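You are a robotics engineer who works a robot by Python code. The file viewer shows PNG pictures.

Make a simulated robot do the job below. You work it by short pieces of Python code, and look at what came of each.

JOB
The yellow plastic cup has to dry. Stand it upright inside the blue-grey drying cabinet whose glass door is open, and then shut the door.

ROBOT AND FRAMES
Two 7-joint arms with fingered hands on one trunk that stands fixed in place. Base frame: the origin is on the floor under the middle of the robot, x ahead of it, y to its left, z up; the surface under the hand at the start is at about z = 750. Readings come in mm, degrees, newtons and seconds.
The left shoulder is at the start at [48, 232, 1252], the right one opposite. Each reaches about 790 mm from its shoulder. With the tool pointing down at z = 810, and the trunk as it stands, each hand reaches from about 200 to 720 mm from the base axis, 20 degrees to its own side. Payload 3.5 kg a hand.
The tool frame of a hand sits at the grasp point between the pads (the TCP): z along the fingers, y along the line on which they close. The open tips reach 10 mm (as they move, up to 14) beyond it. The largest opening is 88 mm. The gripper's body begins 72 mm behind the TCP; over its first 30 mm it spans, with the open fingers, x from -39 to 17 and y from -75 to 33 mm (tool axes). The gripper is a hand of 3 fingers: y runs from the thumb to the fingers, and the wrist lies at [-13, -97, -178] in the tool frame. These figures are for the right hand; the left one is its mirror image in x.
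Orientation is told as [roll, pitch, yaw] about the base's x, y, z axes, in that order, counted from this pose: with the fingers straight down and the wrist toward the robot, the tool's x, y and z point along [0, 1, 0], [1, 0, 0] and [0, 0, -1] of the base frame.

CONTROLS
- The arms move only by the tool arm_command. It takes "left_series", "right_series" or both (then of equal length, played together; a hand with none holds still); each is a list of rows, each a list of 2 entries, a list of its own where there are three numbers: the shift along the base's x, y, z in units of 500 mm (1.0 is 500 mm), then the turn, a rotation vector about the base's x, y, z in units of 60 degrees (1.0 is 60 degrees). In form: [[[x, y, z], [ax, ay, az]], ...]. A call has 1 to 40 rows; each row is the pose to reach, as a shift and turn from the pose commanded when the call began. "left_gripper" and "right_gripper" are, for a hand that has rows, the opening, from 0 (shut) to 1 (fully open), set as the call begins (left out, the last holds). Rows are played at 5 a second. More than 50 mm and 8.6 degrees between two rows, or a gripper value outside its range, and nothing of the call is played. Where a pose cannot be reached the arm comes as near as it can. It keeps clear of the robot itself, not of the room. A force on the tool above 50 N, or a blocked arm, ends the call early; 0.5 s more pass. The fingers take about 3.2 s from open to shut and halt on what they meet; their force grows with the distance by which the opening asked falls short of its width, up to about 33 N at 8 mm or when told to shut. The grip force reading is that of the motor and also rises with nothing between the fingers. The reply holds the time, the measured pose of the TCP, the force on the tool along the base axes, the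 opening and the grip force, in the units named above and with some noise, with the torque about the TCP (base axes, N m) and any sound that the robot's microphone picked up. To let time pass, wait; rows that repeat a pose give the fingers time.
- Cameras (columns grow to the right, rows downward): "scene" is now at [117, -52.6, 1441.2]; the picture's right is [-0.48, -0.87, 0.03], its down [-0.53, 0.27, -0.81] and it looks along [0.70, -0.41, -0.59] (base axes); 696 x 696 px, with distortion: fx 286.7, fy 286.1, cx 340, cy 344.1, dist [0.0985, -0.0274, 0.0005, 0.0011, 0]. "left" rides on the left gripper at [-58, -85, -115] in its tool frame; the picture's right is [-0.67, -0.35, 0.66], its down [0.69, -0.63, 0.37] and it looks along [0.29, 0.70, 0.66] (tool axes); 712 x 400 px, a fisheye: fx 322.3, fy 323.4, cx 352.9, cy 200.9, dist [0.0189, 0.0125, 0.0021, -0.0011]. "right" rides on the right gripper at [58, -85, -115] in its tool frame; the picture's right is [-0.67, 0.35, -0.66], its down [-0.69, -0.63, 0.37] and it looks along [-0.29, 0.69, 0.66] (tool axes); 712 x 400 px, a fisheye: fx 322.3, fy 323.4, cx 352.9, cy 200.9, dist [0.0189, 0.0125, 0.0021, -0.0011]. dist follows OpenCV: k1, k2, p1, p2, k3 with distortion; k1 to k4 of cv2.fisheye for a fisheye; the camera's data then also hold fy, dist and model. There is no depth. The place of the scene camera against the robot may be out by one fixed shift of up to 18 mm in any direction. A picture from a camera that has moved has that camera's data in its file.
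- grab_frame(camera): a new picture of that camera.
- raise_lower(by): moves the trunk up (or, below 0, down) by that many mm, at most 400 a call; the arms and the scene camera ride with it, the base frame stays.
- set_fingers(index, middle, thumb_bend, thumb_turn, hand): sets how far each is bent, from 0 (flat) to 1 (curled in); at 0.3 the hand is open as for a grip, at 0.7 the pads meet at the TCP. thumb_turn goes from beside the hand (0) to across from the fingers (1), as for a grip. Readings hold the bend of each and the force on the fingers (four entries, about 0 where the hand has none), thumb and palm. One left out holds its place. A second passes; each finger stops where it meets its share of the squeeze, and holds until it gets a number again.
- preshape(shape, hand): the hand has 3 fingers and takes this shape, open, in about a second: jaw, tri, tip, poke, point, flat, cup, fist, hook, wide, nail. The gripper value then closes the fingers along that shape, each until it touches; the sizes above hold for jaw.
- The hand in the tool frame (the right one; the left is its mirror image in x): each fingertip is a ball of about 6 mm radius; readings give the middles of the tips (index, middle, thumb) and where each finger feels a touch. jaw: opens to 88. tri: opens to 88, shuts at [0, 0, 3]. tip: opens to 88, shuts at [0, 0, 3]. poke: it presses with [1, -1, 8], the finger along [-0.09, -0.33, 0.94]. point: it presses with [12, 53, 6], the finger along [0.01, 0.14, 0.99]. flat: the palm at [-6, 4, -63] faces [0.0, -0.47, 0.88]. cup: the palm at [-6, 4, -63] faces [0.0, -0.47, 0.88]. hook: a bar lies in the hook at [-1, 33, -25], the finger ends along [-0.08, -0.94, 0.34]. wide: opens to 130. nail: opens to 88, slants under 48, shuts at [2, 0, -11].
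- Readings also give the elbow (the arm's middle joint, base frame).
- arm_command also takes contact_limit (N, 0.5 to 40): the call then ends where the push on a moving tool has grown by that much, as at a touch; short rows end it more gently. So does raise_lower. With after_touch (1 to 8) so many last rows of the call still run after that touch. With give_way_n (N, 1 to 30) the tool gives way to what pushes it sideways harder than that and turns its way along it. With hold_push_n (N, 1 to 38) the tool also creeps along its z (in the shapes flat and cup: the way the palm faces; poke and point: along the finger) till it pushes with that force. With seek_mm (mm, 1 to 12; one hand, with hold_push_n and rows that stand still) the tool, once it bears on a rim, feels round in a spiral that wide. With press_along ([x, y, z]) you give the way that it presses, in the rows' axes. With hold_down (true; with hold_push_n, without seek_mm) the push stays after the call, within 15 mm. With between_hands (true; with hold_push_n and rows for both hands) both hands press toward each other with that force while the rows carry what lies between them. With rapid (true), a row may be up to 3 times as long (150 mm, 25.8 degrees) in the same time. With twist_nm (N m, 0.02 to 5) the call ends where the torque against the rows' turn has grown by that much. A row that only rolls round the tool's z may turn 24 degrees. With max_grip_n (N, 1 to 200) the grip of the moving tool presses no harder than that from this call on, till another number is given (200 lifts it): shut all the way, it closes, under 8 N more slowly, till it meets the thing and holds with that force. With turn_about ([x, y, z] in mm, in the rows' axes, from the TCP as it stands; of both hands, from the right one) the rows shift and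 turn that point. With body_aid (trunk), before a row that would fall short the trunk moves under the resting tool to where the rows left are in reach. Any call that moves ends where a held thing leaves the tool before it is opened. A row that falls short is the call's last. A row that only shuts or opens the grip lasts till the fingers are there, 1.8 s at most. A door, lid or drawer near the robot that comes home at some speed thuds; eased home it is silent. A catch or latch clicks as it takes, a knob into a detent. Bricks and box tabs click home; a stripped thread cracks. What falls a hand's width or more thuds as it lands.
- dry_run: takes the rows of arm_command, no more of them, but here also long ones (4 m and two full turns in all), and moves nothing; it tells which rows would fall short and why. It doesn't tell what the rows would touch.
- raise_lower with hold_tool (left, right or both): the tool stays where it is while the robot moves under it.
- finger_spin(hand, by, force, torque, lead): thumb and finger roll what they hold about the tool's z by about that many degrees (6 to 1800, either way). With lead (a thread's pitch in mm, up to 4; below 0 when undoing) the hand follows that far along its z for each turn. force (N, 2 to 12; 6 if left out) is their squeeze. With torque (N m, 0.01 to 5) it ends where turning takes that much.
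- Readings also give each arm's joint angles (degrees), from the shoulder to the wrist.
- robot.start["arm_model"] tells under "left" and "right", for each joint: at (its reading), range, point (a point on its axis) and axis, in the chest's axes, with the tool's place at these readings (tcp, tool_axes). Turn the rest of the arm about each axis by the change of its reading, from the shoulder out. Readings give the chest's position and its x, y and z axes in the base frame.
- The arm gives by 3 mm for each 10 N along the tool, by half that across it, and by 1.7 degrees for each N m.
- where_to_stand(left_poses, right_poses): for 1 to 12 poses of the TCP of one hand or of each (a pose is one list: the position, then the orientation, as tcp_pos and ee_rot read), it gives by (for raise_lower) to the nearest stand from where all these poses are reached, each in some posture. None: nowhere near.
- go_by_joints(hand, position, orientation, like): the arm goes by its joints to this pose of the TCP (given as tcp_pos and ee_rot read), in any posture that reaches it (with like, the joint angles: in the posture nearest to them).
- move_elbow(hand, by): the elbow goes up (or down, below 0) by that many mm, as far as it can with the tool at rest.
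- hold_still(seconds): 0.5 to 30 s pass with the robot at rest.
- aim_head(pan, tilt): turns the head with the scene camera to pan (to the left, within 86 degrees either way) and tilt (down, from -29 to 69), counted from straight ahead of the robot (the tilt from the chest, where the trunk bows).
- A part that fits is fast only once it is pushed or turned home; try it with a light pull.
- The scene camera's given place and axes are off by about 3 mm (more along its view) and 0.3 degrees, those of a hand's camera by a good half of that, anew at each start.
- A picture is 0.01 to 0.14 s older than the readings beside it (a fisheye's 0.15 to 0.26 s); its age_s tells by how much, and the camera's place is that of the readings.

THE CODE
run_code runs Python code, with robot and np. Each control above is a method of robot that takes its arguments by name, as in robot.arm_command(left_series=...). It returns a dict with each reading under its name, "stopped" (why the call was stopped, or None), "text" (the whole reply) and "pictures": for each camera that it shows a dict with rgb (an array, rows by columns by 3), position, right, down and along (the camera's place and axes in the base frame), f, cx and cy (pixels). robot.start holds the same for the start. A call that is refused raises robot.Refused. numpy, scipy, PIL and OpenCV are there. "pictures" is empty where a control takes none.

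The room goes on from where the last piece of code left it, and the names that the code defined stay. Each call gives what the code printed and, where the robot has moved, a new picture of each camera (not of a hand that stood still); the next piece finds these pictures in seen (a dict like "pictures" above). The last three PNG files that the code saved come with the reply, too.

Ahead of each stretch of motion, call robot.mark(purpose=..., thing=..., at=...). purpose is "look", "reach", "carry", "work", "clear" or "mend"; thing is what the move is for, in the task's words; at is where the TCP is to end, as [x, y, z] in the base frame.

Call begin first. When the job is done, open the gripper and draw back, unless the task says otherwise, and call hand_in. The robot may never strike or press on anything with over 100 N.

Request:
begin()

```text
The code runs in /workdir/runs/start0.
clock: 0.0
left_tcp_pos: [495.6, -35.1, 1156.3]
left_ee_rot: [0.0, 0.1, 0.1]
left_contact_force: [0.1, -0.3, -0.5]
left_moment: [0.0, 0.0, 0.02]
left_gripper_width: 88.0
left_finger_force: 0.2
left_shape: jaw
left_bend: [0.3, 0.3, 0.3, 0.97]
left_finger forces: [0.1, 0.1, 0.0, 0.0, 0.0, 0.0]
left_fingertips: [[-4.2, 49.0, 2.4], [8.5, 49.2, 3.0], [-0.1, -49.4, 0.7]]
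left_joint angles: [118.3, 34.7, -91.4, 95.3, -126.1, 86.8, -115.9]
left_elbow: [319.1, 253.1, 1386.4]
right_tcp_pos: [357.5, -412.3, 1069.7]
right_ee_rot: [0.1, 0.2, 0.1]
right_contact_force: [0.8, -0.8, 0.4]
right_moment: [-0.01, 0.0, -0.01]
right_gripper_width: 87.5
right_finger_force: 0.1
right_shape: jaw
right_bend: [0.3, 0.3, 0.3, 0.97]
right_finger forces: [0.0, 0.0, 0.0, 0.0, 0.0, 0.0]
right_fingertips: [[5.4, 49.6, 1.9], [-9.4, 50.5, 3.7], [0.6, -50.1, 0.9]]
right_joint angles: [2.0, 144.6, -30.6, 131.6, 64.0, -5.6, 74.0]
right_elbow: [61.0, -425.7, 1460.1]
trunk travel left (down, up): [-302.0, 153.0]
chest position: [-7.3, -2.4, 1225.8]
chest axes: [[0.9979, 0.0001, -0.0653], [0.0, 1.0, 0.0014], [0.0653, -0.0014, 0.9979]]
head pan, tilt: [-29.1, 32.9]
at 0 s; pictures: scene, right, left
```

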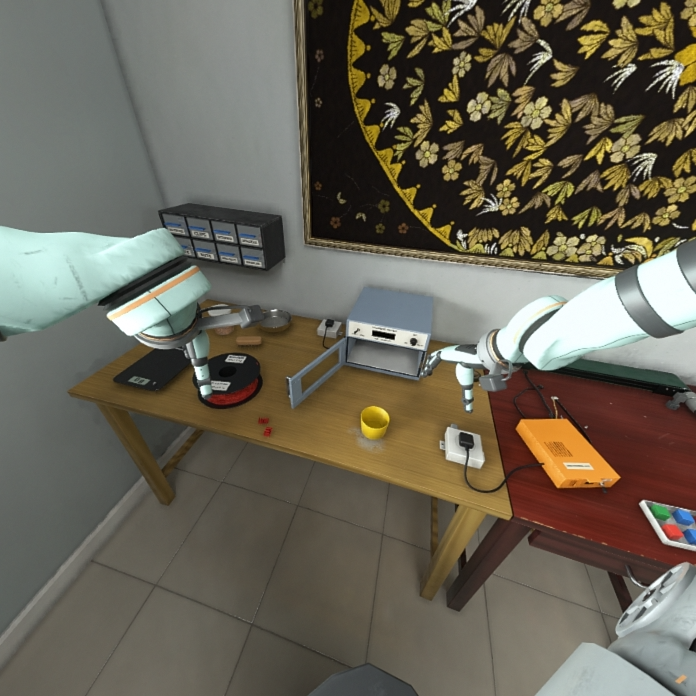

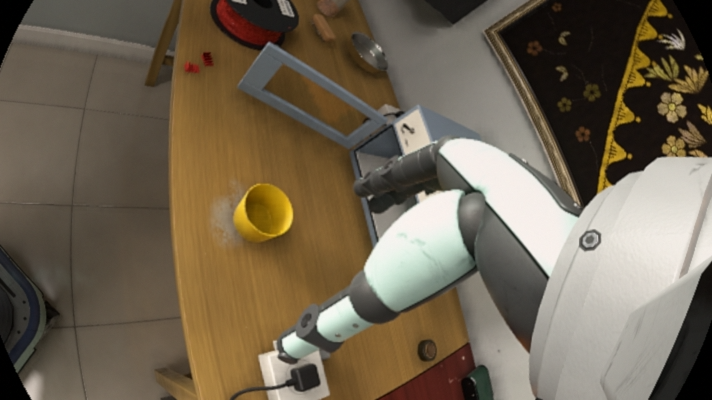

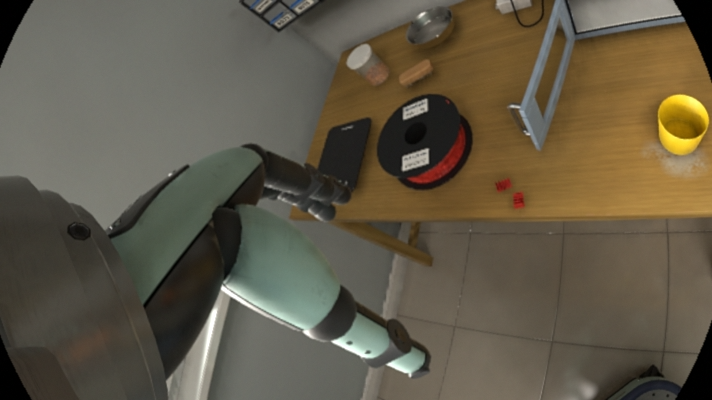

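```python
import cv2, json
from PIL import Image
S=robot.start
print(S.keys())
for k,p in S['pictures'].items():
    print(k,{kk:(vv if kk!='rgb' else vv.shape) for kk,vv in p.items()})
print(S['arm_model'])
def crop(p,box,sc,name):
    im=Image.fromarray(p['rgb']).crop(box)
    im=im.resize((im.width*sc,im.height*sc),Image.BICUBIC)
    im.save(name)
P0=S['pictures']
crop(P0['scene'],(270,270,470,470),5,'a.png')
crop(P0['right'],(200,20,480,280),4,'b.png')
crop(P0['left'],(472,0,712,200),4,'c.png')
```

```text
dict_keys(['stopped', 'text', 'clock', 'left_tcp_pos', 'left_ee_rot', 'left_contact_force', 'left_moment', 'left_gripper_width', 'left_finger_force', 'left_shape', 'left_bend', 'left_finger forces', 'left_fingertips', 'left_joint angles', 'left_elbow', 'right_tcp_pos', 'right_ee_rot', 'right_contact_force', 'right_moment', 'right_gripper_width', 'right_finger_force', 'right_shape', 'right_bend', 'right_finger forces', 'right_fingertips', 'right_joint angles', 'right_elbow', 'trunk travel left (down, up)', 'chest position', 'chest axes', 'head pan, tilt', 'pictures', 'arm_model'])
scene {'position': array([ 117. ,  -52.6, 1441.2]), 'right': array([-0.4846, -0.8742,  0.0305]), 'down': array([-0.5291,  0.2651, -0.8061]), 'along': array([ 0.6966, -0.4068, -0.591 ]), 'f': 286.7, 'cx': 340.0, 'cy': 344.1, 'fy': 286.1, 'dist': array([ 0.0985, -0.0274,  0.0005,  0.0011,  0.    ]), 'model': 'radial', 'age_s': 0.114, 'rgb': (696, 696, 3)}
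right {'position': array([ 273.1, -353.9, 1184.4]), 'right': array([ 0.3499, -0.6705,  0.6542]), 'down': array([-0.6294, -0.6855, -0.3659]), 'along': array([ 0.6938, -0.2837, -0.6618]), 'f': 322.3, 'cx': 352.9, 'cy': 200.9, 'fy': 323.4, 'dist': array([ 0.0189,  0.0125,  0.0021, -0.0011]), 'model': 'fisheye', 'age_s': 0.21, 'rgb': (400, 712, 3)}
left {'position': array([ 411.9,  -95. , 1271.8]), 'right': array([-0.3488, -0.6696, -0.6557]), 'down': array([-0.6308,  0.6853, -0.3641]), 'along': array([ 0.6931,  0.2866, -0.6614]), 'f': 322.3, 'cx': 352.9, 'cy': 200.9, 'fy': 323.4, 'dist': array([ 0.0189,  0.0125,  0.0021, -0.0011]), 'model': 'fisheye', 'age_s': 0.229, 'rgb': (400, 712, 3)}
{'left': {'at': [118.34, 34.74, -91.45, 95.32, -126.13, 86.85, -115.93], 'range': [[-66.0, 170.0], [-23.0, 147.0], [-147.0, 147.0], [2.0, 144.0], [-164.0, 164.0], [-164.0, 164.0], [-172.0, 172.0]], 'point': [[37.4, 174.7, 0.8], [54.9, 233.4, 28.8], [130.6, 247.5, 76.1], [315.3, 252.8, 181.6], [358.3, 167.2, 176.8], [396.9, -18.8, 135.6], [432.9, -18.9, 94.0]], 'axis': [[0.0005, -0.9557, -0.2942], [-0.4765, -0.2589, 0.8402], [-0.8381, -0.155, -0.5231], [0.4697, 0.2829, -0.8363], [-0.1988, 0.9568, 0.2121], [0.2624, 0.3807, 0.8867], [-0.6534, 0.001, 0.757]], 'slides': [False, False, False, False, False, False, False], 'tcp': [505.4, -31.8, -35.4], 'tool_axes': [[-0.0009, 1.0, -0.0021], [0.9978, 0.001, 0.0662], [0.0662, -0.0021, -0.9978]]}, 'right': {'at': [2.03, 144.57, -30.56, 131.6, 64.02, -5.65, 74.0], 'range': [[-66.0, 170.0], [-23.0, 147.0], [-147.0, 147.0], [2.0, 144.0], [-164.0, 164.0], [-164.0, 164.0], [-172.0, 172.0]], 'point': [[37.4, -171.3, 1.3], [38.1, -238.7, 1.4], [36.0, -291.0, 75.1], [56.4, -424.7, 239.3], [133.9, -437.6, 184.4], [264.2, -421.8, 40.9], [300.1, -421.9, -0.7]],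 'axis': [[-0.0007, -0.9549, 0.2968], [-0.9993, -0.0104, -0.0359], [-0.0232, -0.5787, 0.8152], [0.4828, 0.7075, 0.516], [0.67, 0.0809, -0.7379], [0.9572, -0.2376, 0.1653], [0.6532, -0.0005, -0.7572]], 'slides': [False, False, False, False, False, False, False], 'tcp': [372.6, -409.3, -130.2], 'tool_axes': [[-0.0009, 1.0, -0.0014], [0.9978, 0.001, 0.0659], [0.0659, -0.0013, -0.9978]]}}
at 0 s; pictures: a.png, b.png, c.png
```

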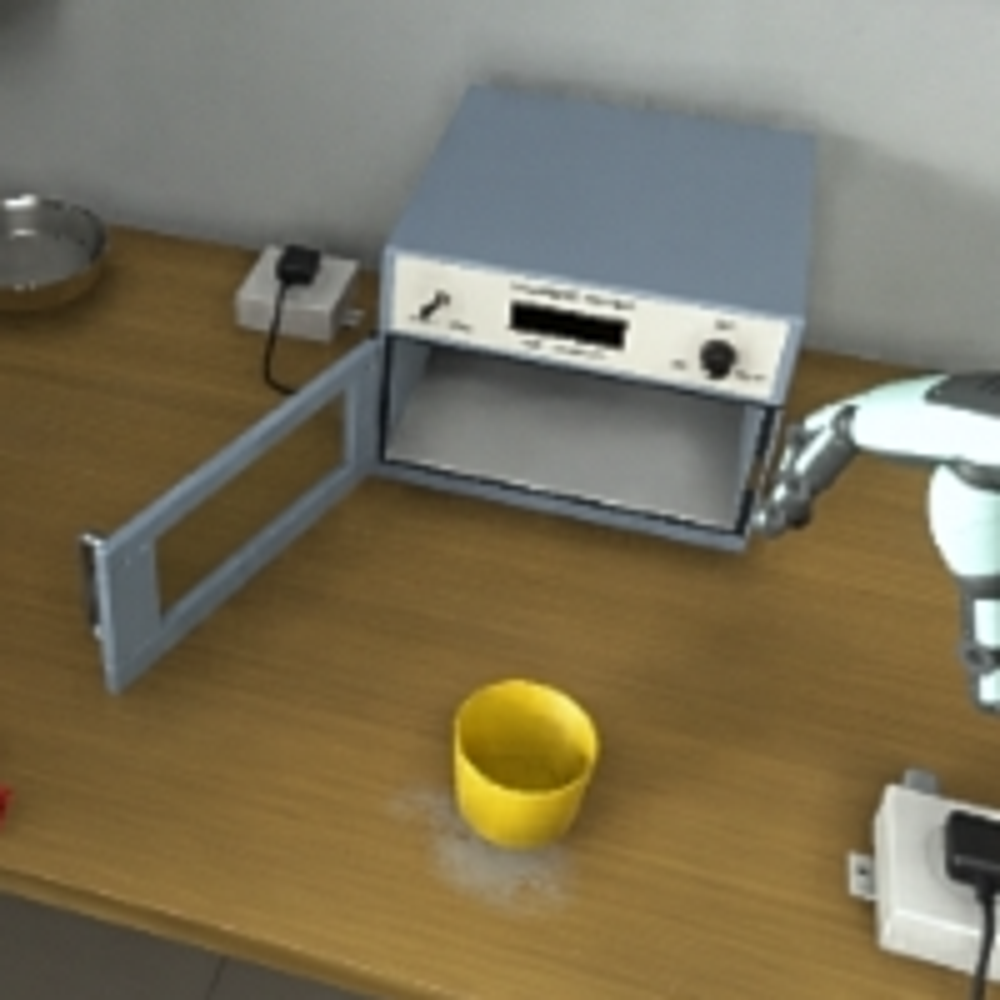

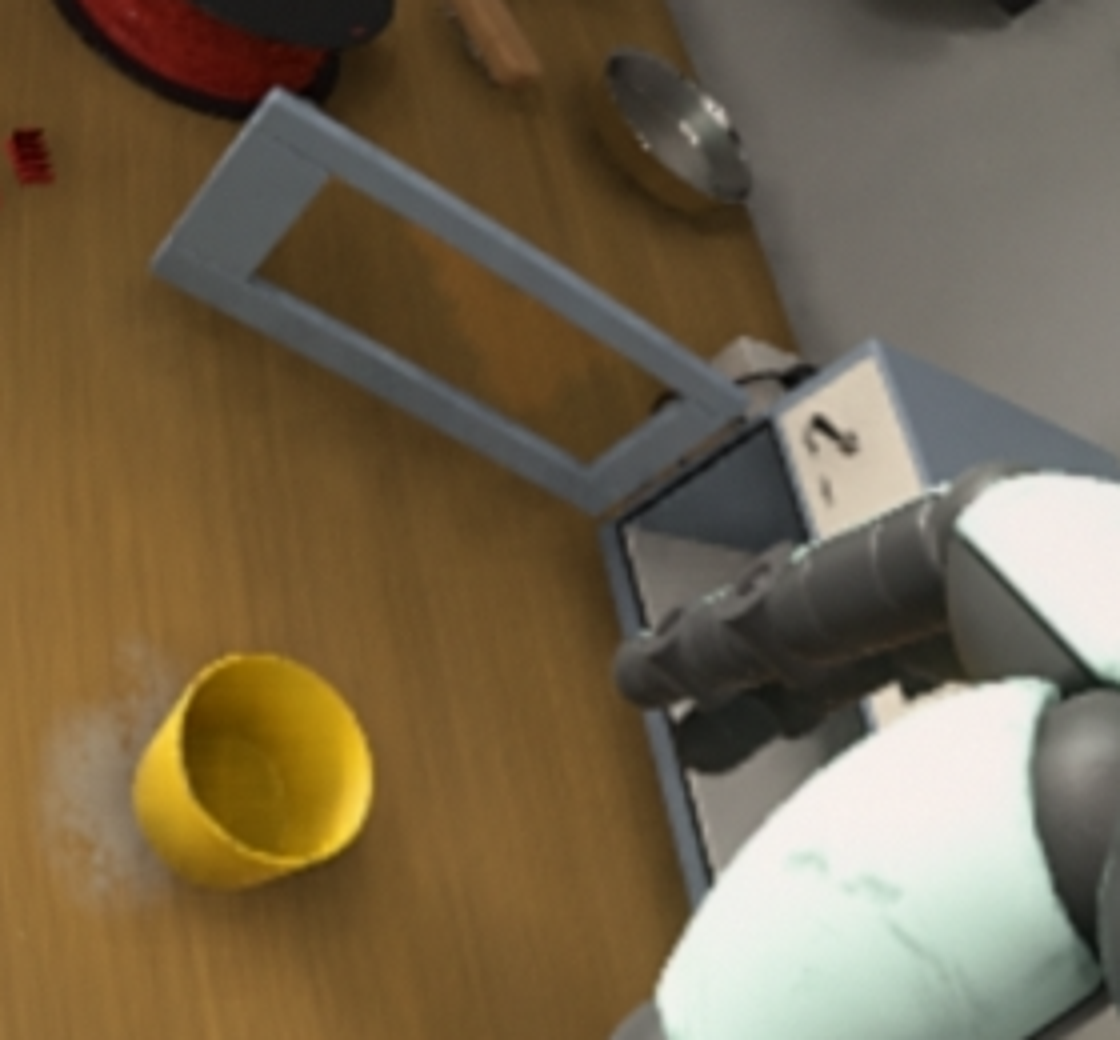

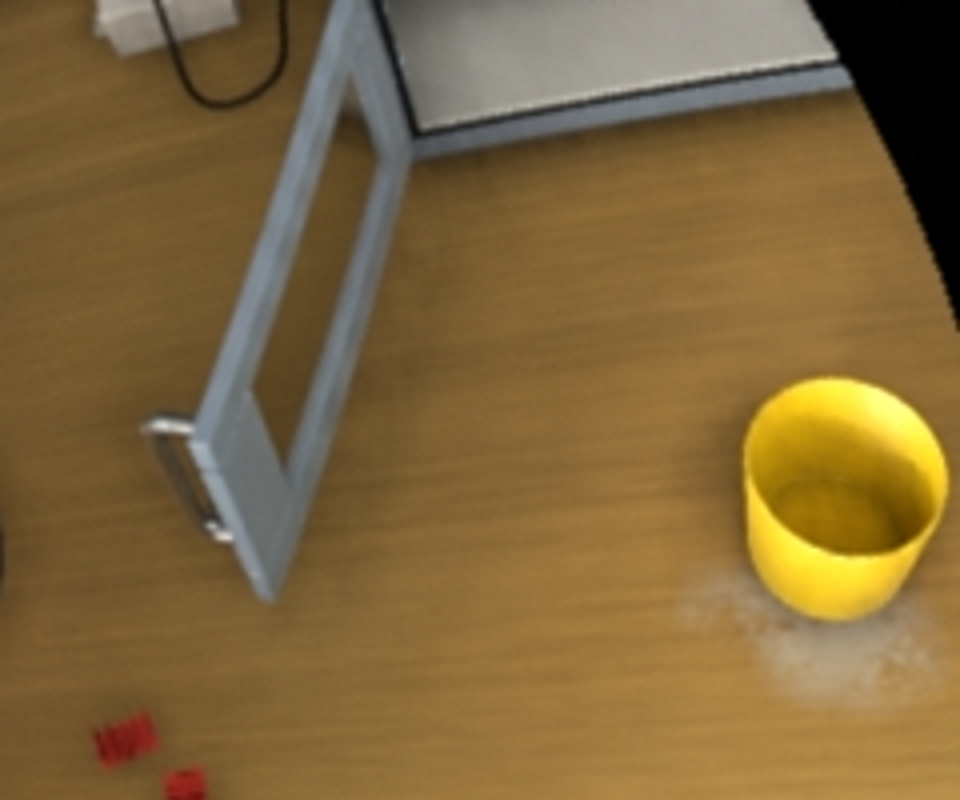

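```python
from scipy.spatial.transform import Rotation as Rot
from scipy.optimize import least_squares
np.set_printoptions(precision=1,suppress=True)
def KK(p): return np.array([[p['f'],0,p['cx']],[0,p['fy'],p['cy']],[0,0,1.]])
def RR(p): return np.stack([p['right'],p['down'],p['along']],1)
def ray(p,uv):
    a=np.array(uv,float).reshape(1,1,2)
    if p['model']=='fisheye': n=cv2.fisheye.undistortPoints(a,KK(p),np.array(p['dist']))
    else: n=cv2.undistortPointsIter(a,KK(p),np.array(p['dist']),None,None,(3,100,1e-9))
    d=RR(p)@np.array([n[0,0,0],n[0,0,1],1]); return d/np.linalg.norm(d)
def proj(p,X):
    X=np.atleast_2d(np.array(X,float))
    c=(X-p['position'])@RR(p)
    if p['model']=='fisheye':
        r=np.hypot(c[:,0],c[:,1]); th=np.arctan2(r,c[:,2]); k=p['dist']
        td=th*(1+k[0]*th**2+k[1]*th**4+k[2]*th**6+k[3]*th**8)
        return np.stack([p['cx']+p['f']*td*c[:,0]/np.maximum(r,1e-9),p['cy']+p['fy']*td*c[:,1]/np.maximum(r,1e-9)],1)
    return cv2.projectPoints(c.reshape(-1,1,3),np.zeros(3),np.zeros(3),KK(p),np.array(p['dist']))[0].reshape(-1,2)
def onz(p,uv,z):
    d=ray(p,uv); return p['position']+d*(z-p['position'][2])/d[2]
def tri(obs):
    A=np.zeros((3,3));b=np.zeros(3)
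    for p,uv in obs:
        d=ray(p,uv);M=np.eye(3)-np.outer(d,d);A+=M;b+=M@p['position']
    X=np.linalg.solve(A,b)
    return X,[np.round(proj(p,X)[0]-np.array(uv),1) for p,uv in obs]
def cc(box,sc): return lambda u,v:(box[0]+(u+.5)/sc-.5,box[1]+(v+.5)/sc-.5)
s=cc((270,270),5);r=cc((200,20),4);l=cc((472,0),4)
sc,rc,lc=P0['scene'],P0['right'],P0['left']
pts={
'door bottom free inner':[(sc,s(117,693)),(rc,r(153,268)),(lc,l(274,600))],
'door top free inner':[(sc,s(110,553)),(rc,r(270,95)),(lc,l(213,447))],
'cup rim centre':[(sc,s(526,736)),(rc,r(277,760)),(lc,l(845,467))],
'inner floor left front':[(sc,s(388,457)),(rc,r(622,527)),(lc,l(420,131))],
'door window free bottom':[(sc,s(162,620)),(rc,r(248,277)),(lc,l(288,485))],
'door window free top':[(sc,s(155,543)),(rc,r(330,173)),(lc,l(249,388))],
'door window hinge bottom':[(sc,s(348,467)),(rc,r(587,470)),(lc,l(381,157))],
'door window hinge top':[(sc,s(345,388)),(rc,r(685,397)),(lc,l(351,70))],
'cab top left front':[(sc,s(386,245)),(rc,r(876,341))],
'panel bottom left':[(sc,s(393,330)),(rc,r(778,417))],
'panel top left':[(sc,s(396,254)),(rc,r(870,357))],
}
for k,o in pts.items():
    print(k,*tri(o))
    if len(o)==3: print('    hands only',*tri(o[1:]))
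```

```text
door bottom free inner [ 688.4 -228.7  776.5] [array([-0.9, -1.7]), array([-1.6,  1.5]), array([1.2, 0.3])]
    hands only [ 690.4 -228.1  778.6] [array([-0.7,  0.1]), array([-0.1, -0.7])]
door top free inner [ 682.1 -229.3  893.1] [array([-1.2, -1.2]), array([-0.7,  1. ]), array([2.1, 0.3])]
    hands only [ 685.4 -228.   893. ] [array([-0.1, -0. ]), array([-0. , -0.1])]
cup rim centre [ 529.  -410.1  806.2] [array([-1.3, -1.6]), array([-1.3,  2.6]), array([0.9, 0.5])]
    hands only [ 530.4 -408.2  809.9] [array([-0.6,  0.1]), array([-0.1, -0.6])]
inner floor left front [ 795.2 -475.8  786.5] [array([-1.3, -1.2]), array([-0.2,  1.2]), array([1.8, 0.7])]
    hands only [ 799.1 -475.1  786.6] [array([ 0.2, -0.1]), array([0.1, 0.2])]
door window free bottom [ 704.2 -264.8  803.3] [array([-1.1, -1. ]), array([0.4, 0.8]), array([1.8, 1.2])]
    hands only [ 707.  -263.7  803.1] [array([ 0.8, -0.2]), array([0.2, 0.8])]
door window free top [ 702.2 -263.4  872.4] [array([-1. , -1.9]), array([-0.9,  1.3]), array([2. , 1.5])]
    hands only [ 705.3 -262.7  873.7] [array([ 0.3, -0.1]), array([0.1, 0.3])]
door window hinge bottom [ 790.2 -440.2  798. ] [array([-1.2, -2. ]), array([-0.5,  1.3]), array([2.2, 1.8])]
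    hands only [ 795. -440.  799.] [array([ 0.7, -0.2]), array([0.2, 0.7])]
door window hinge top [ 789.8 -437.3  865.1] [array([-0.8, -1.2]), array([-3.1,  1.3]), array([ 0.9, -1.9])]
    hands only [ 793.1 -437.4  865.5] [array([-2.4,  0.5]), array([-0.5, -2.6])]
cab top left front [ 792.9 -469.2  963. ] [array([ 0.1, -0.1]), array([-0.2, -0. ])]
panel bottom left [ 776.6 -468.4  908.2] [array([ 0.2, -0.5]), array([-0.9,  0.1])]
panel top left [ 784.7 -471.9  959.7] [array([ 0., -0.]), array([-0.1, -0. ])]
at 0 s; pictures: none, as the robot has not moved
```

```python
def avg(cam,n=6):
    fr=[]
    for i in range(n):
        g=robot.grab_frame(camera=cam); p=g['pictures'][cam]; fr.append(p['rgb'].astype(float))
    p=dict(p); p['rgb']=np.clip(np.mean(fr,0),0,255).astype(np.uint8); return p
sc=avg('scene');rc=avg('right');lc=avg('left')
print(sc['position'],sc['along'],rc['position'],lc['position'])
crop(sc,(335,310,445,390),10,'a.png')
crop(rc,(335,90,445,260),7,'b.png')
crop(sc,(350,395,400,450),18,'c.png')
```

```text
[ 117.   -52.6 1441.2] [ 0.7 -0.4 -0.6] [ 273.1 -353.9 1184.4] [ 411.9  -95.  1271.8]
at 0 s; pictures: a.png, b.png, c.png
```

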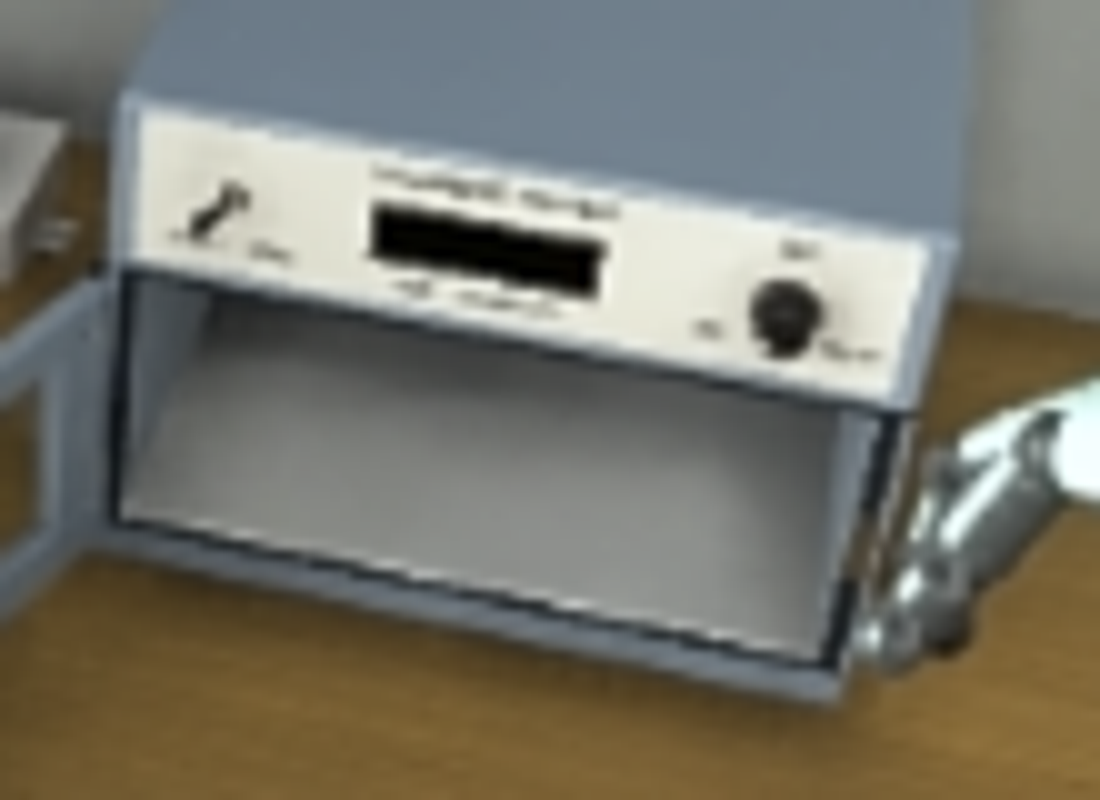

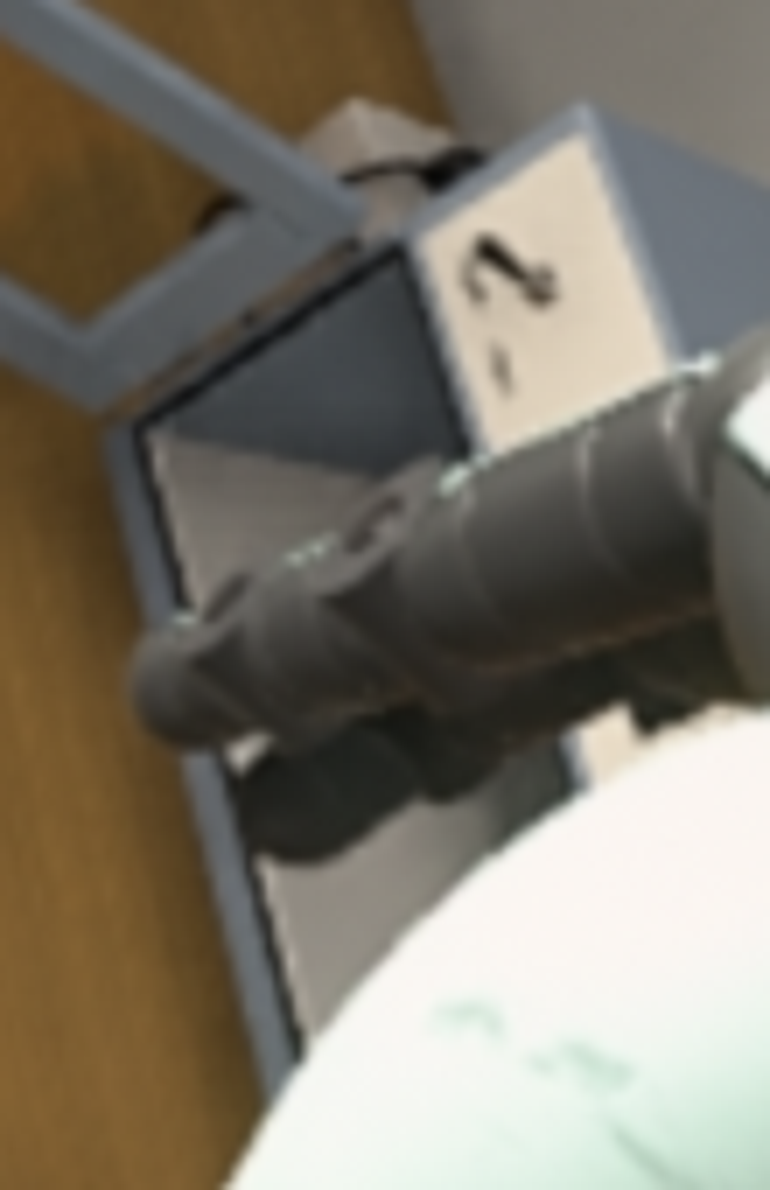

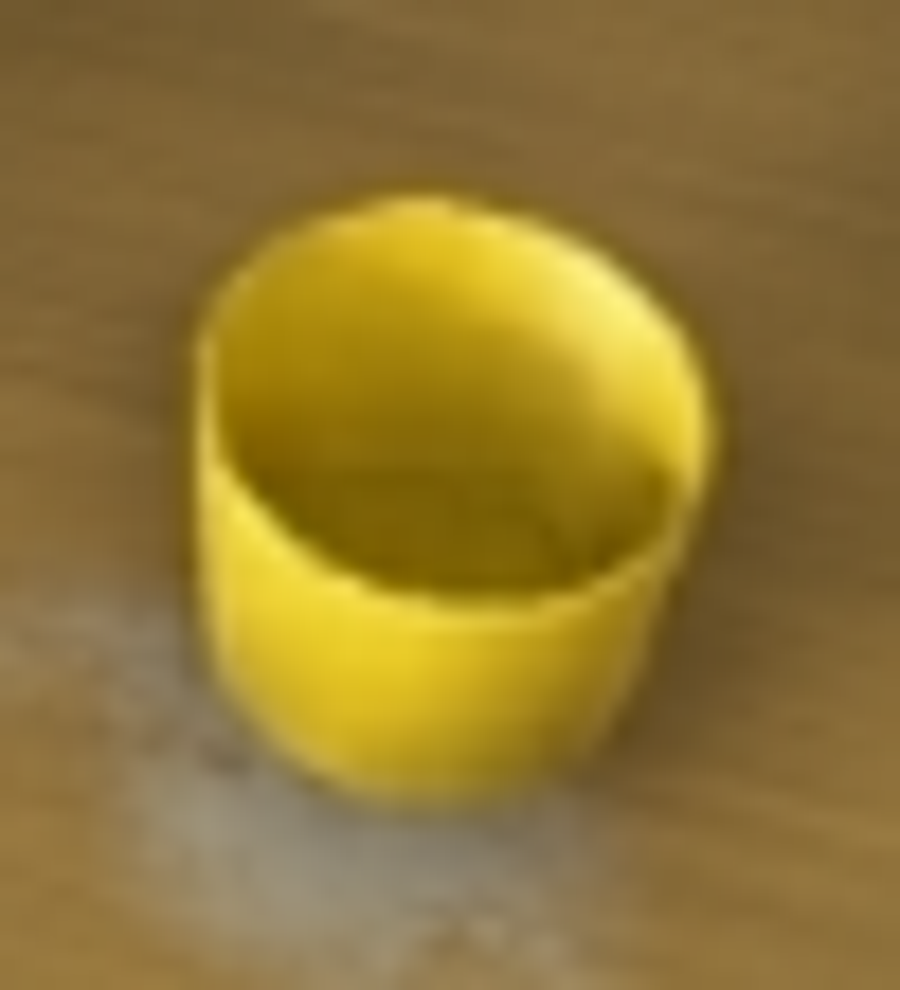

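```python
crop(rc,(222,172,306,256),11,'a.png')
crop(lc,(642,84,712,168),11,'b.png')
im=np.concatenate([cv2.resize(sc['rgb'][405:450,245:290],None,fx=10,fy=10,interpolation=cv2.INTER_CUBIC),
 cv2.resize(rc['rgb'][40:85,176:221],None,fx=10,fy=10,interpolation=cv2.INTER_CUBIC),
 cv2.resize(lc['rgb'][170:215,488:533],None,fx=10,fy=10,interpolation=cv2.INTER_CUBIC)],1)
Image.fromarray(im).save('c.png')
```

```text
at 0 s; pictures: a.png, b.png, c.png
```

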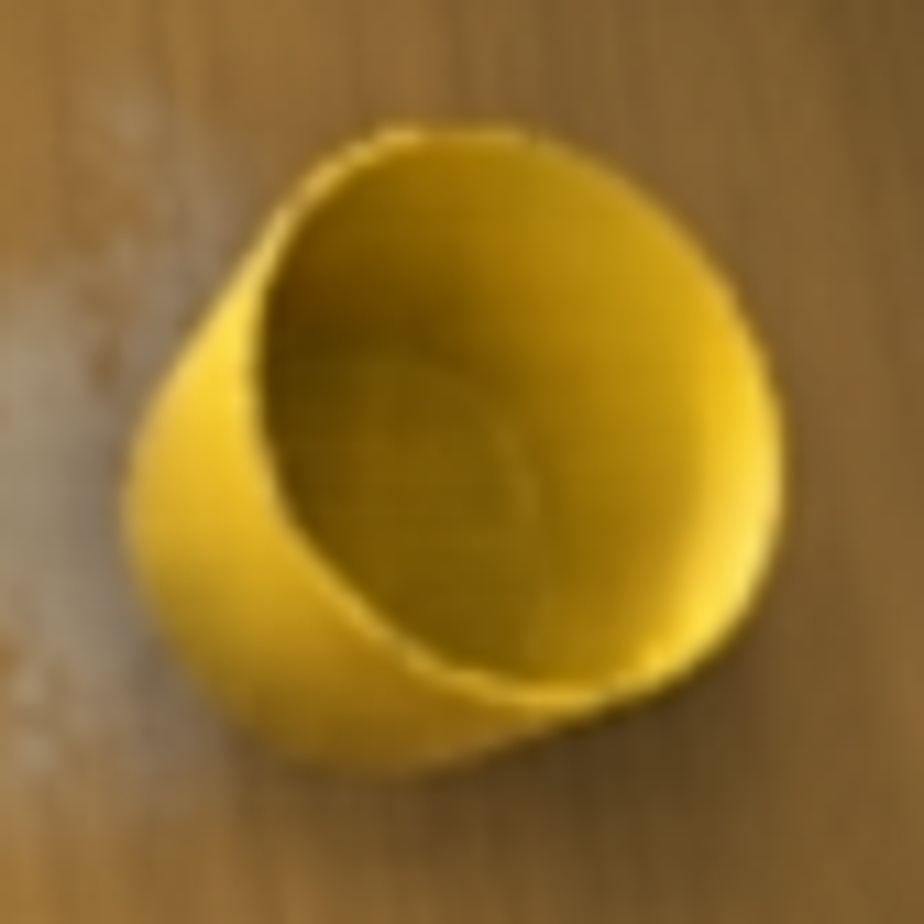

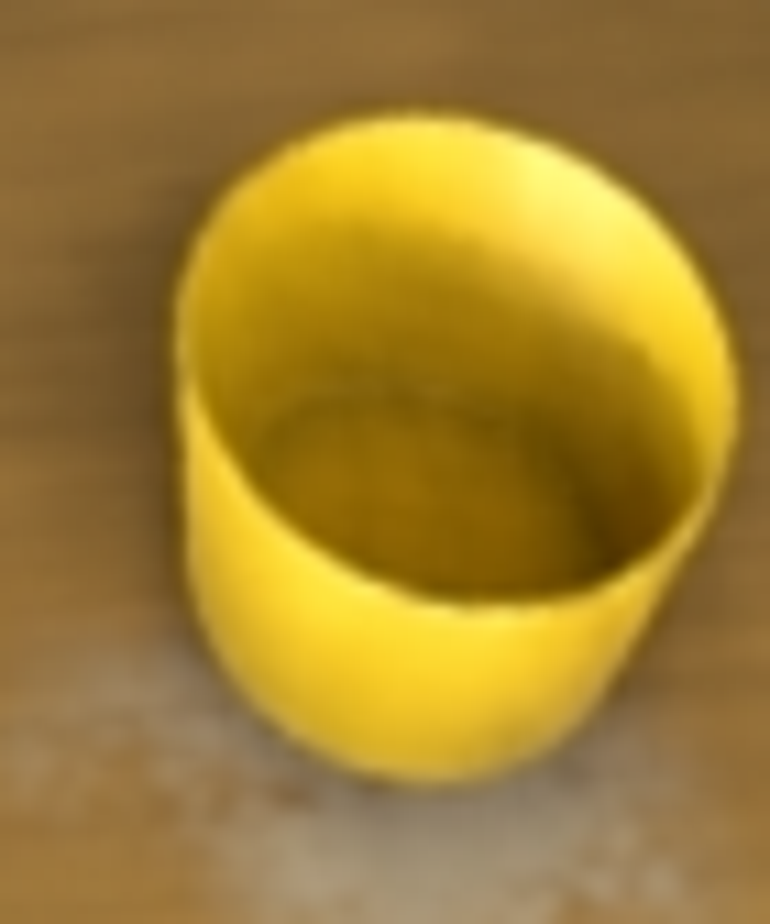

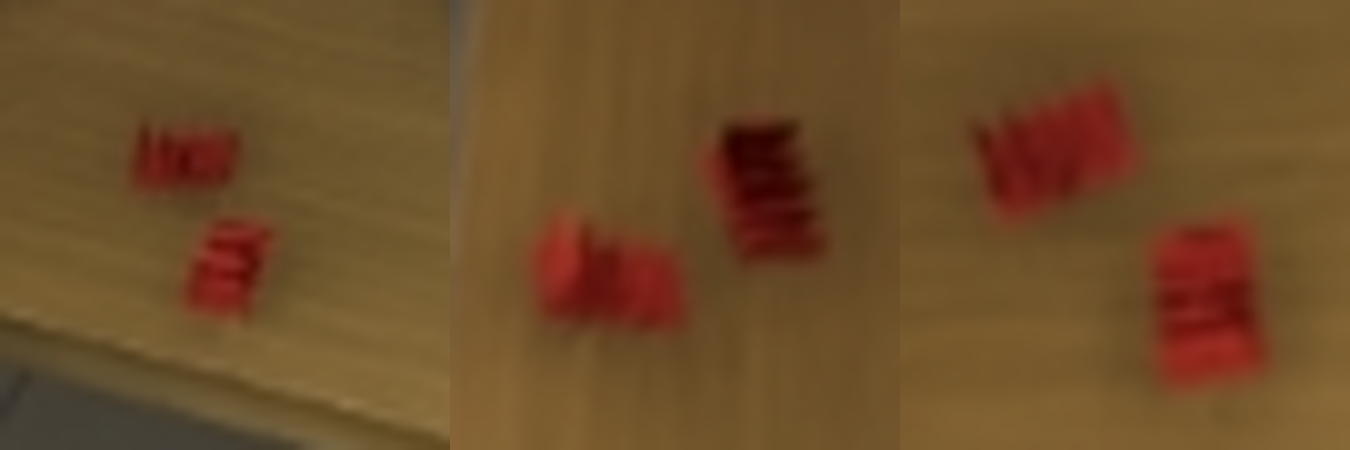

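```python
s2=cc((245,405),10);r2=cc((176,40),10);l2=cc((488,170),10)
pts['red1']=[(sc,s2(186,158)),(rc,r2(765-450,190)),(lc,l2(1055-900,152))]
pts['red2']=[(sc,s2(228,268)),(rc,r2(605-450,275)),(lc,l2(1207-900,303))]
for k in('red1','red2'): print(k,*tri(pts[k][1:]))
# scene shift
K3=[k for k,o in pts.items() if len(o)==3 and k!='door window hinge top']
X3=[tri(pts[k][1:])[0] for k in K3]
def shifted(x):
    p=dict(sc);p['position']=sc['position']+x[:3]
    R=Rot.from_rotvec(np.radians(x[3:6])).as_matrix()
    for a in('right','down','along'): p[a]=R@sc[a]
    return p
R0=np.array([[0,1,0],[1,0,0],[0,0,-1.]]).T
def toolR(e): return Rot.from_euler('xyz',e,degrees=True).as_matrix()@R0
def toE(R): return Rot.from_matrix(R@R0.T).as_euler('xyz',degrees=True)
for h in('left','right'):
    T=np.array(S[h+'_tcp_pos'])+np.array(S[h+'_fingertips'])@toolR(S[h+'_ee_rot']).T
    print(h,T,proj(sc,T))
def res(x):
    p=shifted(x)
    return np.concatenate([(proj(p,X)[0]-pts[k][0][1])/0.5 for k,X in zip(K3,X3)]+[x[:3]/10,x[3:]/0.3])
o=least_squares(res,np.zeros(6));print(np.round(o.x,2).tolist(),o.fun)
sx=o.x;scc=shifted(sx)
ra=cc((222,172),11);la=cc((642,84),11);sa=cc((350,395),18)
rimR=[ra(*q) for q in[(450,124),(600,165),(720,282),(782,460),(745,615),(650,686),(540,706),(420,672),(300,565),(250,400),(275,225),(350,145)]]
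rimL=[la(*q) for q in[(420,112),(580,160),(690,265),(740,400),(705,510),(600,594),(480,614),(330,572),(220,470),(176,330),(215,210),(310,138)]]
rimS=[sa(*q) for q in[(430,196),(580,240),(680,330),(714,430),(660,550),(490,622),(330,585),(220,470),(197,350),(280,240)]]
def res(x):
    out=[]
    for p,rim in((rc,rimR),(lc,rimL),(scc,rimS)):
        for q in rim: out.append(np.linalg.norm(onz(p,q,x[2])[:2]-x[:2])-x[3])
    return out
o=least_squares(res,[530,-408,810,40]);print('rim',o.x,o.fun)
cup=o.x
botR=[ra(*q) for q in[(124,500),(145,600),(220,715),(330,770)]]
botL=[la(*q) for q in[(230,680),(330,762),(430,786),(540,755)]]
botS=[sa(*q) for q in[(280,755),(420,808),(560,780)]]
for z in(740,745,750,755):
  print(z,[np.round([np.linalg.norm(onz(p,q,z)[:2]-cup[:2]) for q in b],1) for p,b in((rc,botR),(lc,botL),(scc,botS))])
crop(sc,(410,330,530,430),8,'a.png');crop(sc,(170,290,290,410),8,'b.png')
```

```text
red1 [ 704.8 -140.6  758.7] [array([-0.4,  0.1]), array([-0.1, -0.5])]
red2 [ 662.9 -140.6  757.4] [array([-0.3,  0. ]), array([-0. , -0.3])]
left [[ 544.6  -39.2 1153.8]
 [ 544.8  -26.5 1153.2]
 [ 446.2  -35.3 1155.7]] [[195.9 349.8]
 [186.9 352.3]
 [202.7 389.4]]
right [[ 407.1 -406.8 1067.6]
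 [ 408.  -421.6 1065.8]
 [ 307.4 -411.8 1069. ]] [[420.5 371.5]
 [425.7 369.7]
 [463.6 405.1]]
[6.14, 1.43, -0.09, -0.15, -0.19, 0.18] [ 0.4 -0.4 -0.6  1.1  0.2  0.3 -0.5  0.7 -0.3  1.7  0.2 -1.2 -0.4 -1.8
  0.1 -0.3  0.5 -0.3  0.6  0.1 -0.  -0.5 -0.6  0.6]
rim [ 530.1 -407.1  812.    39.6] [-0.   0.3  0.2  0.5  0.7 -0.6 -0.5 -0.3 -0.3 -2.5 -0.9  0.3 -0.2 -0.6
 -0.4  1.1  0.5  0.  -0.   0.4  0.2 -0.2 -0.6 -1.   1.1  0.4  0.1  0.1
 -0.5  1.4  1.8 -0.   0.1 -0.4]
740 [array([26.9, 22.6, 23.1, 27.4]), array([27.1, 24. , 25.2, 29.4]), array([24.6, 20.7, 26.9])]
745 [array([28.1, 25. , 25.6, 28.6]), array([28.8, 26.9, 27.7, 30.5]), array([27.1, 24.3, 28.4])]
750 [array([29.6, 27.4, 28.2, 30. ]), array([30.7, 29.8, 30.4, 31.8]), array([29.9, 28. , 30.2])]
755 [array([31.2, 29.9, 30.7, 31.6]), array([32.8, 32.7, 33.1, 33.3]), array([32.8, 31.7, 32.4])]
at 0 s; pictures: a.png, b.png
```

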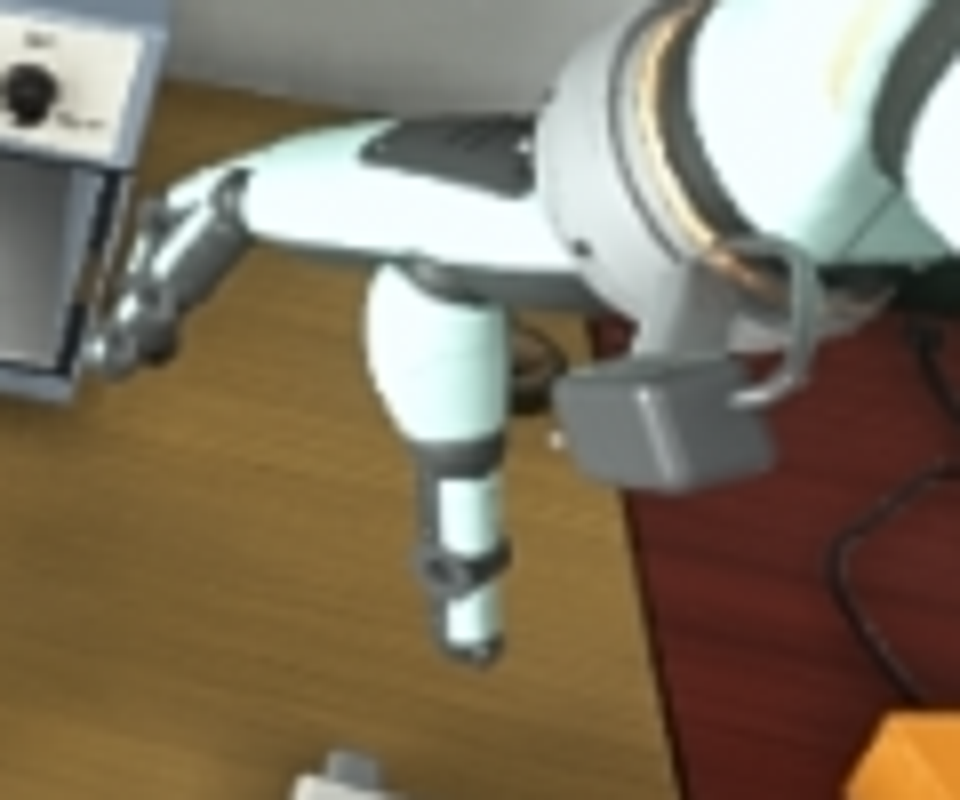

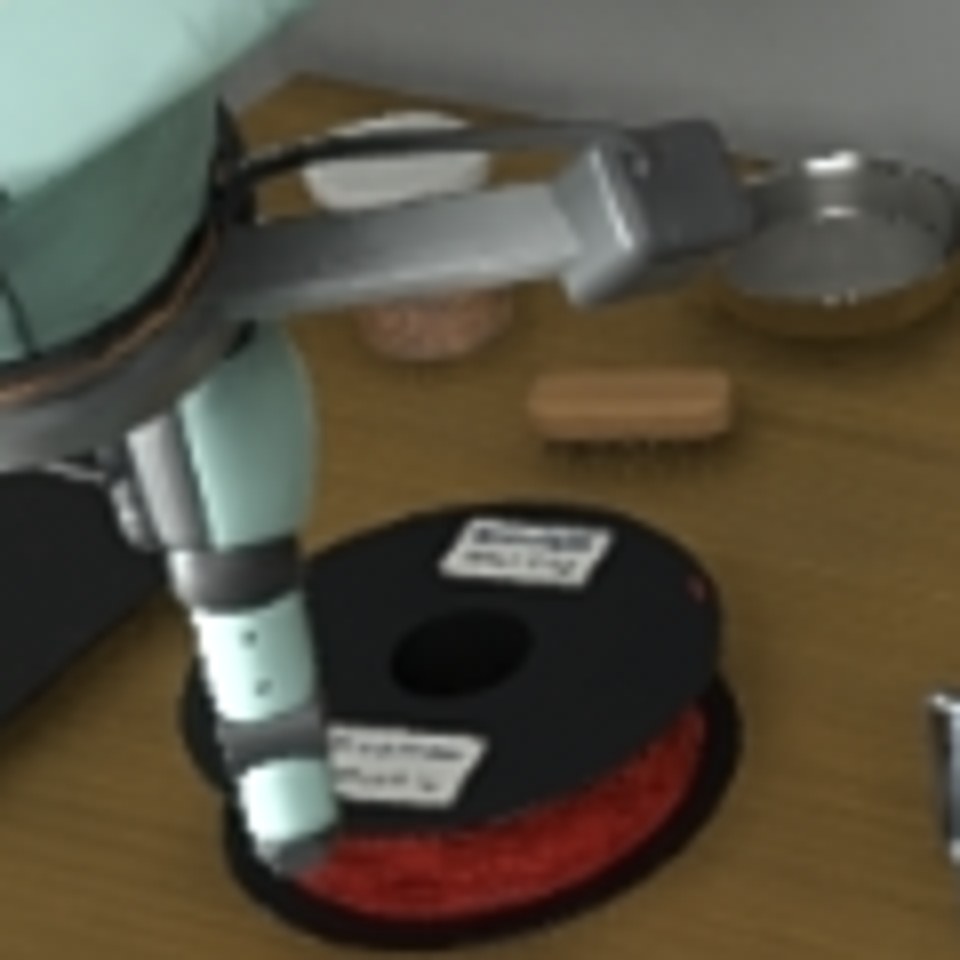

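```python
for h in('left','right'):
    T=np.array(S[h+'_tcp_pos'])+np.array(S[h+'_fingertips'])@toolR(S[h+'_ee_rot']).T
    print(h,proj(scc,T))
print(cc((410,330),8)(470,645),cc((410,330),8)(100,352),cc((170,290),8)(290,840))
sb=cc((335,310),10);rb=cc((335,90),7)
FL=tri([(scc,sb(122,512)),(rc,rb(146,431)),(lc,l(420,131))]);print(FL)
zf=FL[0][2]
FR=onz(scc,sb(822,660),zf);print('FR',FR)
print('front edge in left',onz(lc,l(835,58),zf),'right',onz(rc,rb(301,1035),zf),onz(rc,rb(188,600),zf))
print('table front edge', [onz(scc,q,750) for q in[(68,391),(250,437),(511,515)]],[onz(rc,q,750) for q in[(170,100),(170,210),(195,395)]],[onz(lc,q,750) for q in[(400,221),(700,215)]])
print('table back',[onz(scc,q,750) for q in[(207,299),(432,340),(470,345)]])
FL=FL[0]
v=FL-FR;v[2]=0;W=np.linalg.norm(v);v/=W;u=np.array([v[1],-v[0],0]);print(W,np.degrees(np.arctan2(u[1],u[0])))
def onu(p,uv,uu):
    d=ray(p,uv);return p['position']+d*(uu-(p['position']-FL)@u)/(d@u)
def toC(X): X=np.array(X,float);return np.array([(X-FL)@u,(X-FL)@v,X[2]])
for n,o_ in {'panelTL':[(scc,sb(140,108)),(rc,rb(580,132))],'panelBL':[(scc,sb(133,258)),(rc,rb(420,238))],'topL':[(scc,sb(122,92)),(rc,rb(586,100))],'underL':[(scc,sb(120,266)),(rc,rb(403,238))],'toggle':[(scc,sb(235,195)),(rc,rb(540,287))],'bottomL':[(scc,sb(90,548)),(rc,rb(103,440))]}.items():
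    X,e=tri(o_);print(n,toC(X),e)
for n,q in {'topR':sb(955,236),'topL':sb(122,92),'backL':s(474,86),'backR':s(815,135)}.items():
    print(n,[toC(onz(scc,q,z)) for z in(955,960,965)])
for n,q in {'underR':sb(915,412),'underL':sb(120,266),'botR':sb(838,705)}.items():
    print(n,[toC(onu(scc,q,z)) for z in(-15,-10,-5,0)])
for n,q in {'under mid':rb(570,760),'underL':rb(407,245)}.items():
    print(n,[toC(onu(rc,q,z)) for z in(-15,-10,-5,0)])
for k in pts: print(k,toC(tri([(scc,pts[k][0][1])]+pts[k][1:])[0]))
print('socket',[ (onz(scc,q,785),toC(onz(scc,q,785))) for q in[(447,427),(480,435),(484,461),(446,452)]])
print('plug',tri([(scc,(466,439)),(rc,(307,377))]))
```

```text
left [[198.1 352.5]
 [189.1 355. ]
 [205.1 392.8]]
right [[423.9 374.6]
 [429.1 372.7]
 [467.9 409. ]]
(468.3125, 410.1875) (422.0625, 373.5625) (205.8125, 394.5625)
(array([ 799.3, -474.9,  787.7]), [array([0.1, 0.3]), array([ 0.3, -0.2]), array([-0.2, -0.2])])
FR [ 626.8 -648.3  787.7]
front edge in left [ 646.7 -626.9  787.7] right [ 667.5 -604.9  787.7] [ 758.5 -513.2  787.7]
table front edge [array([1103.4,  339.1,  750. ]), array([673. , -93.7, 750. ]), array([ 209.5, -557.5,  750. ])] [array([ 586.5, -171.9,  750. ]), array([ 454.2, -306.5,  750. ]), array([ 278.4, -480.2,  750. ])] [array([814.3,  59.3, 750. ]), array([ 428. , -328.4,  750. ])]
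table back [array([1573.4, -121. ,  750. ]), array([ 799.7, -890.8,  750. ]), array([  703.6, -1004.4,   750. ])]
244.67561915492172 -44.85593951669981
panelTL [  9.1   4.9 951.1] [array([-0.1,  0.3]), array([ 0.6, -0.1])]
panelBL [  3.6   2.7 896.4] [array([-0. ,  0.1]), array([ 0.1, -0. ])]
topL [  7.4  10.9 957. ] [array([-0.1,  0.3]), array([ 0.6, -0.1])]
underL [  7.3   8.1 889.2] [array([-0. ,  0.1]), array([ 0.3, -0.1])]
toggle [  4.7 -29.8 926.9] [array([-0.1,  0.3]), array([ 0.7, -0.1])]
bottomL [ 14.4  15.2 756.6] [array([0., 0.]), array([ 0.1, -0. ])]
topR [array([  11.9, -252.9,  955. ]), array([   3.8, -252.1,  960. ]), array([  -4.3, -251.3,  965. ])]
topL [array([ 12.7,  11.7, 955. ]), array([  4.6,   9.8, 960. ]), array([ -3.6,   7.8, 965. ])]
backL [array([273.9,   8.7, 955. ]), array([263. ,   6.8, 960. ]), array([252.2,   4.9, 965. ])]
backR [array([ 272.5, -253. ,  955. ]), array([ 261.7, -252.2,  960. ]), array([ 250.9, -251.4,  965. ])]
underR [array([ -15. , -252.1,  906.2]), array([ -10. , -252.5,  902.7]), array([  -5. , -253. ,  899.2]), array([  -0. , -253.5,  895.7])]
underL [array([-15. ,   2.7, 905.5]), array([-10. ,   3.8, 902. ]), array([ -5. ,   5. , 898.5]), array([  0. ,   6.2, 895. ])]
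botR [array([ -15. , -251.8,  782.5]), array([ -10. , -252.3,  778.2]), array([  -5. , -252.7,  773.9]), array([   0. , -253.2,  769.6])]
under mid [array([ -15. , -152. ,  903.3]), array([ -10. , -150.5,  900.2]), array([  -5., -149.,  897.]), array([   0. , -147.5,  893.8])]
underL [array([-15. ,  -8.2, 903.2]), array([-10. ,  -5.1, 900.1]), array([ -5. ,  -2. , 896.9]), array([  0. ,   1.2, 893.7])]
door bottom free inner [-251.2   98.5  778.1]
door top free inner [-254.9   94.1  893.9]
cup rim centre [-237.7 -142.4  810.2]
inner floor left front [ -0.   -0.6 787.2]
door window free bottom [-214.4   84.3  804.6]
door window free top [-216.4   84.2  873. ]
door window hinge bottom [-28.3  21.3 798.3]
door window hinge top [-30.3  23.1 865.2]
cab top left front [ 12.7  12.  954.3]
panel bottom left [  0.9   0.9 897.3]
panel top left [  9.    4.2 950.7]
red1 [-302.8  170.5  758.3]
red2 [-332.5  141.2  756.8]
socket [(array([ 427.8, -582.1,  785. ]), array([-187.7, -338. ,  785. ])), (array([ 369.7, -642.1,  785. ]), array([-186.7, -421.6,  785. ])), (array([ 313.3, -586.6,  785. ]), array([-265.7, -422. ,  785. ])), (array([ 372.7, -521. ,  785. ]), array([-270. , -333.6,  785. ]))]
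plug (array([ 372.8, -585.9,  798.9]), [array([-0.4, -0.2]), array([0. , 0.8])])
at 0 s; pictures: none, as the robot has not moved
```

```python
ang=np.radians(-45.0);u=np.array([np.cos(ang),np.sin(ang),0]);v=np.array([-np.sin(ang),np.cos(ang),0]);Z=np.array([0,0,1.])
def frC(a,b,z): X=FL+a*u+b*v;X[2]=z;return X
def sideR(psi,th,roll=0):
    a=ang+np.radians(psi);f=np.array([np.cos(a),np.sin(a),0]);t=np.radians(th)
    z=f*np.cos(t)-Z*np.sin(t);x=Z*np.cos(t)+f*np.sin(t);y=np.cross(z,x)
    return np.stack([x,y,z],1)@Rot.from_euler('z',roll,degrees=True).as_matrix()
def pose(X,R): return [float(a) for a in list(X)+list(toE(R))]
for psi in(15,25,35,45):
  for th in(12,20):
    R=sideR(psi,th)
    w=robot.where_to_stand(right_poses=[pose([530,-407,790],R),pose(frC(65,-135,830),R)])
    print(psi,th,w['text'])
def overlay(p,box,scl,lines,name,dots=()):
    im=np.array(Image.fromarray(p['rgb']).crop(box).resize(((box[2]-box[0])*scl,(box[3]-box[1])*scl),Image.BICUBIC))
    f=lambda X:((proj(p,X)-np.array(box[:2])+.5)*scl-.5)
    for L,c in lines:
        cv2.polylines(im,[np.round(f(L)*16).astype(np.int32)],False,c,1,cv2.LINE_AA,4)
    for X,c in dots:
        q=f(X)[0];cv2.circle(im,(int(q[0]),int(q[1])),3,c,-1)
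    Image.fromarray(im).save(name)
a7=np.array([0,.602,.7986]);b7=np.array([0,.7986,-.602]);W7=np.array([-13,-97,-178.])
tt=np.linspace(0,2*np.pi,40)
def ring(t,rad): return W7+t*a7+rad*(np.outer(np.cos(tt),[1,0,0])+np.outer(np.sin(tt),b7))
for h,box,nm in(('right',(410,270,620,430),'a.png'),('left',(80,215,280,410),'b.png')):
    m=np.array([1 if h=='right' else -1,1,1])
    T=lambda L:np.array(S[h+'_tcp_pos'])+(np.array(L)*m)@toolR(S[h+'_ee_rot']).T
    overlay(dict(scc,rgb=sc['rgb']),box,5,[(T(ring(0,42)),(255,0,0)),(T(ring(55,40)),(0,0,255)),(T(ring(85,32)),(255,0,255))],nm,[(T([58,-85,-115]),(255,255,0)),(T([0,0,0]),(0,255,0)),(T([-6,4,-63]),(255,0,0))])
```

```text
15 12 by: -300.0
15 20 by: -300.0
25 12 by: None
25 20 by: None
35 12 by: -300.0
35 20 by: -300.0
45 12 by: None
45 20 by: None
at 0 s; pictures: scene, a.png, b.png
```

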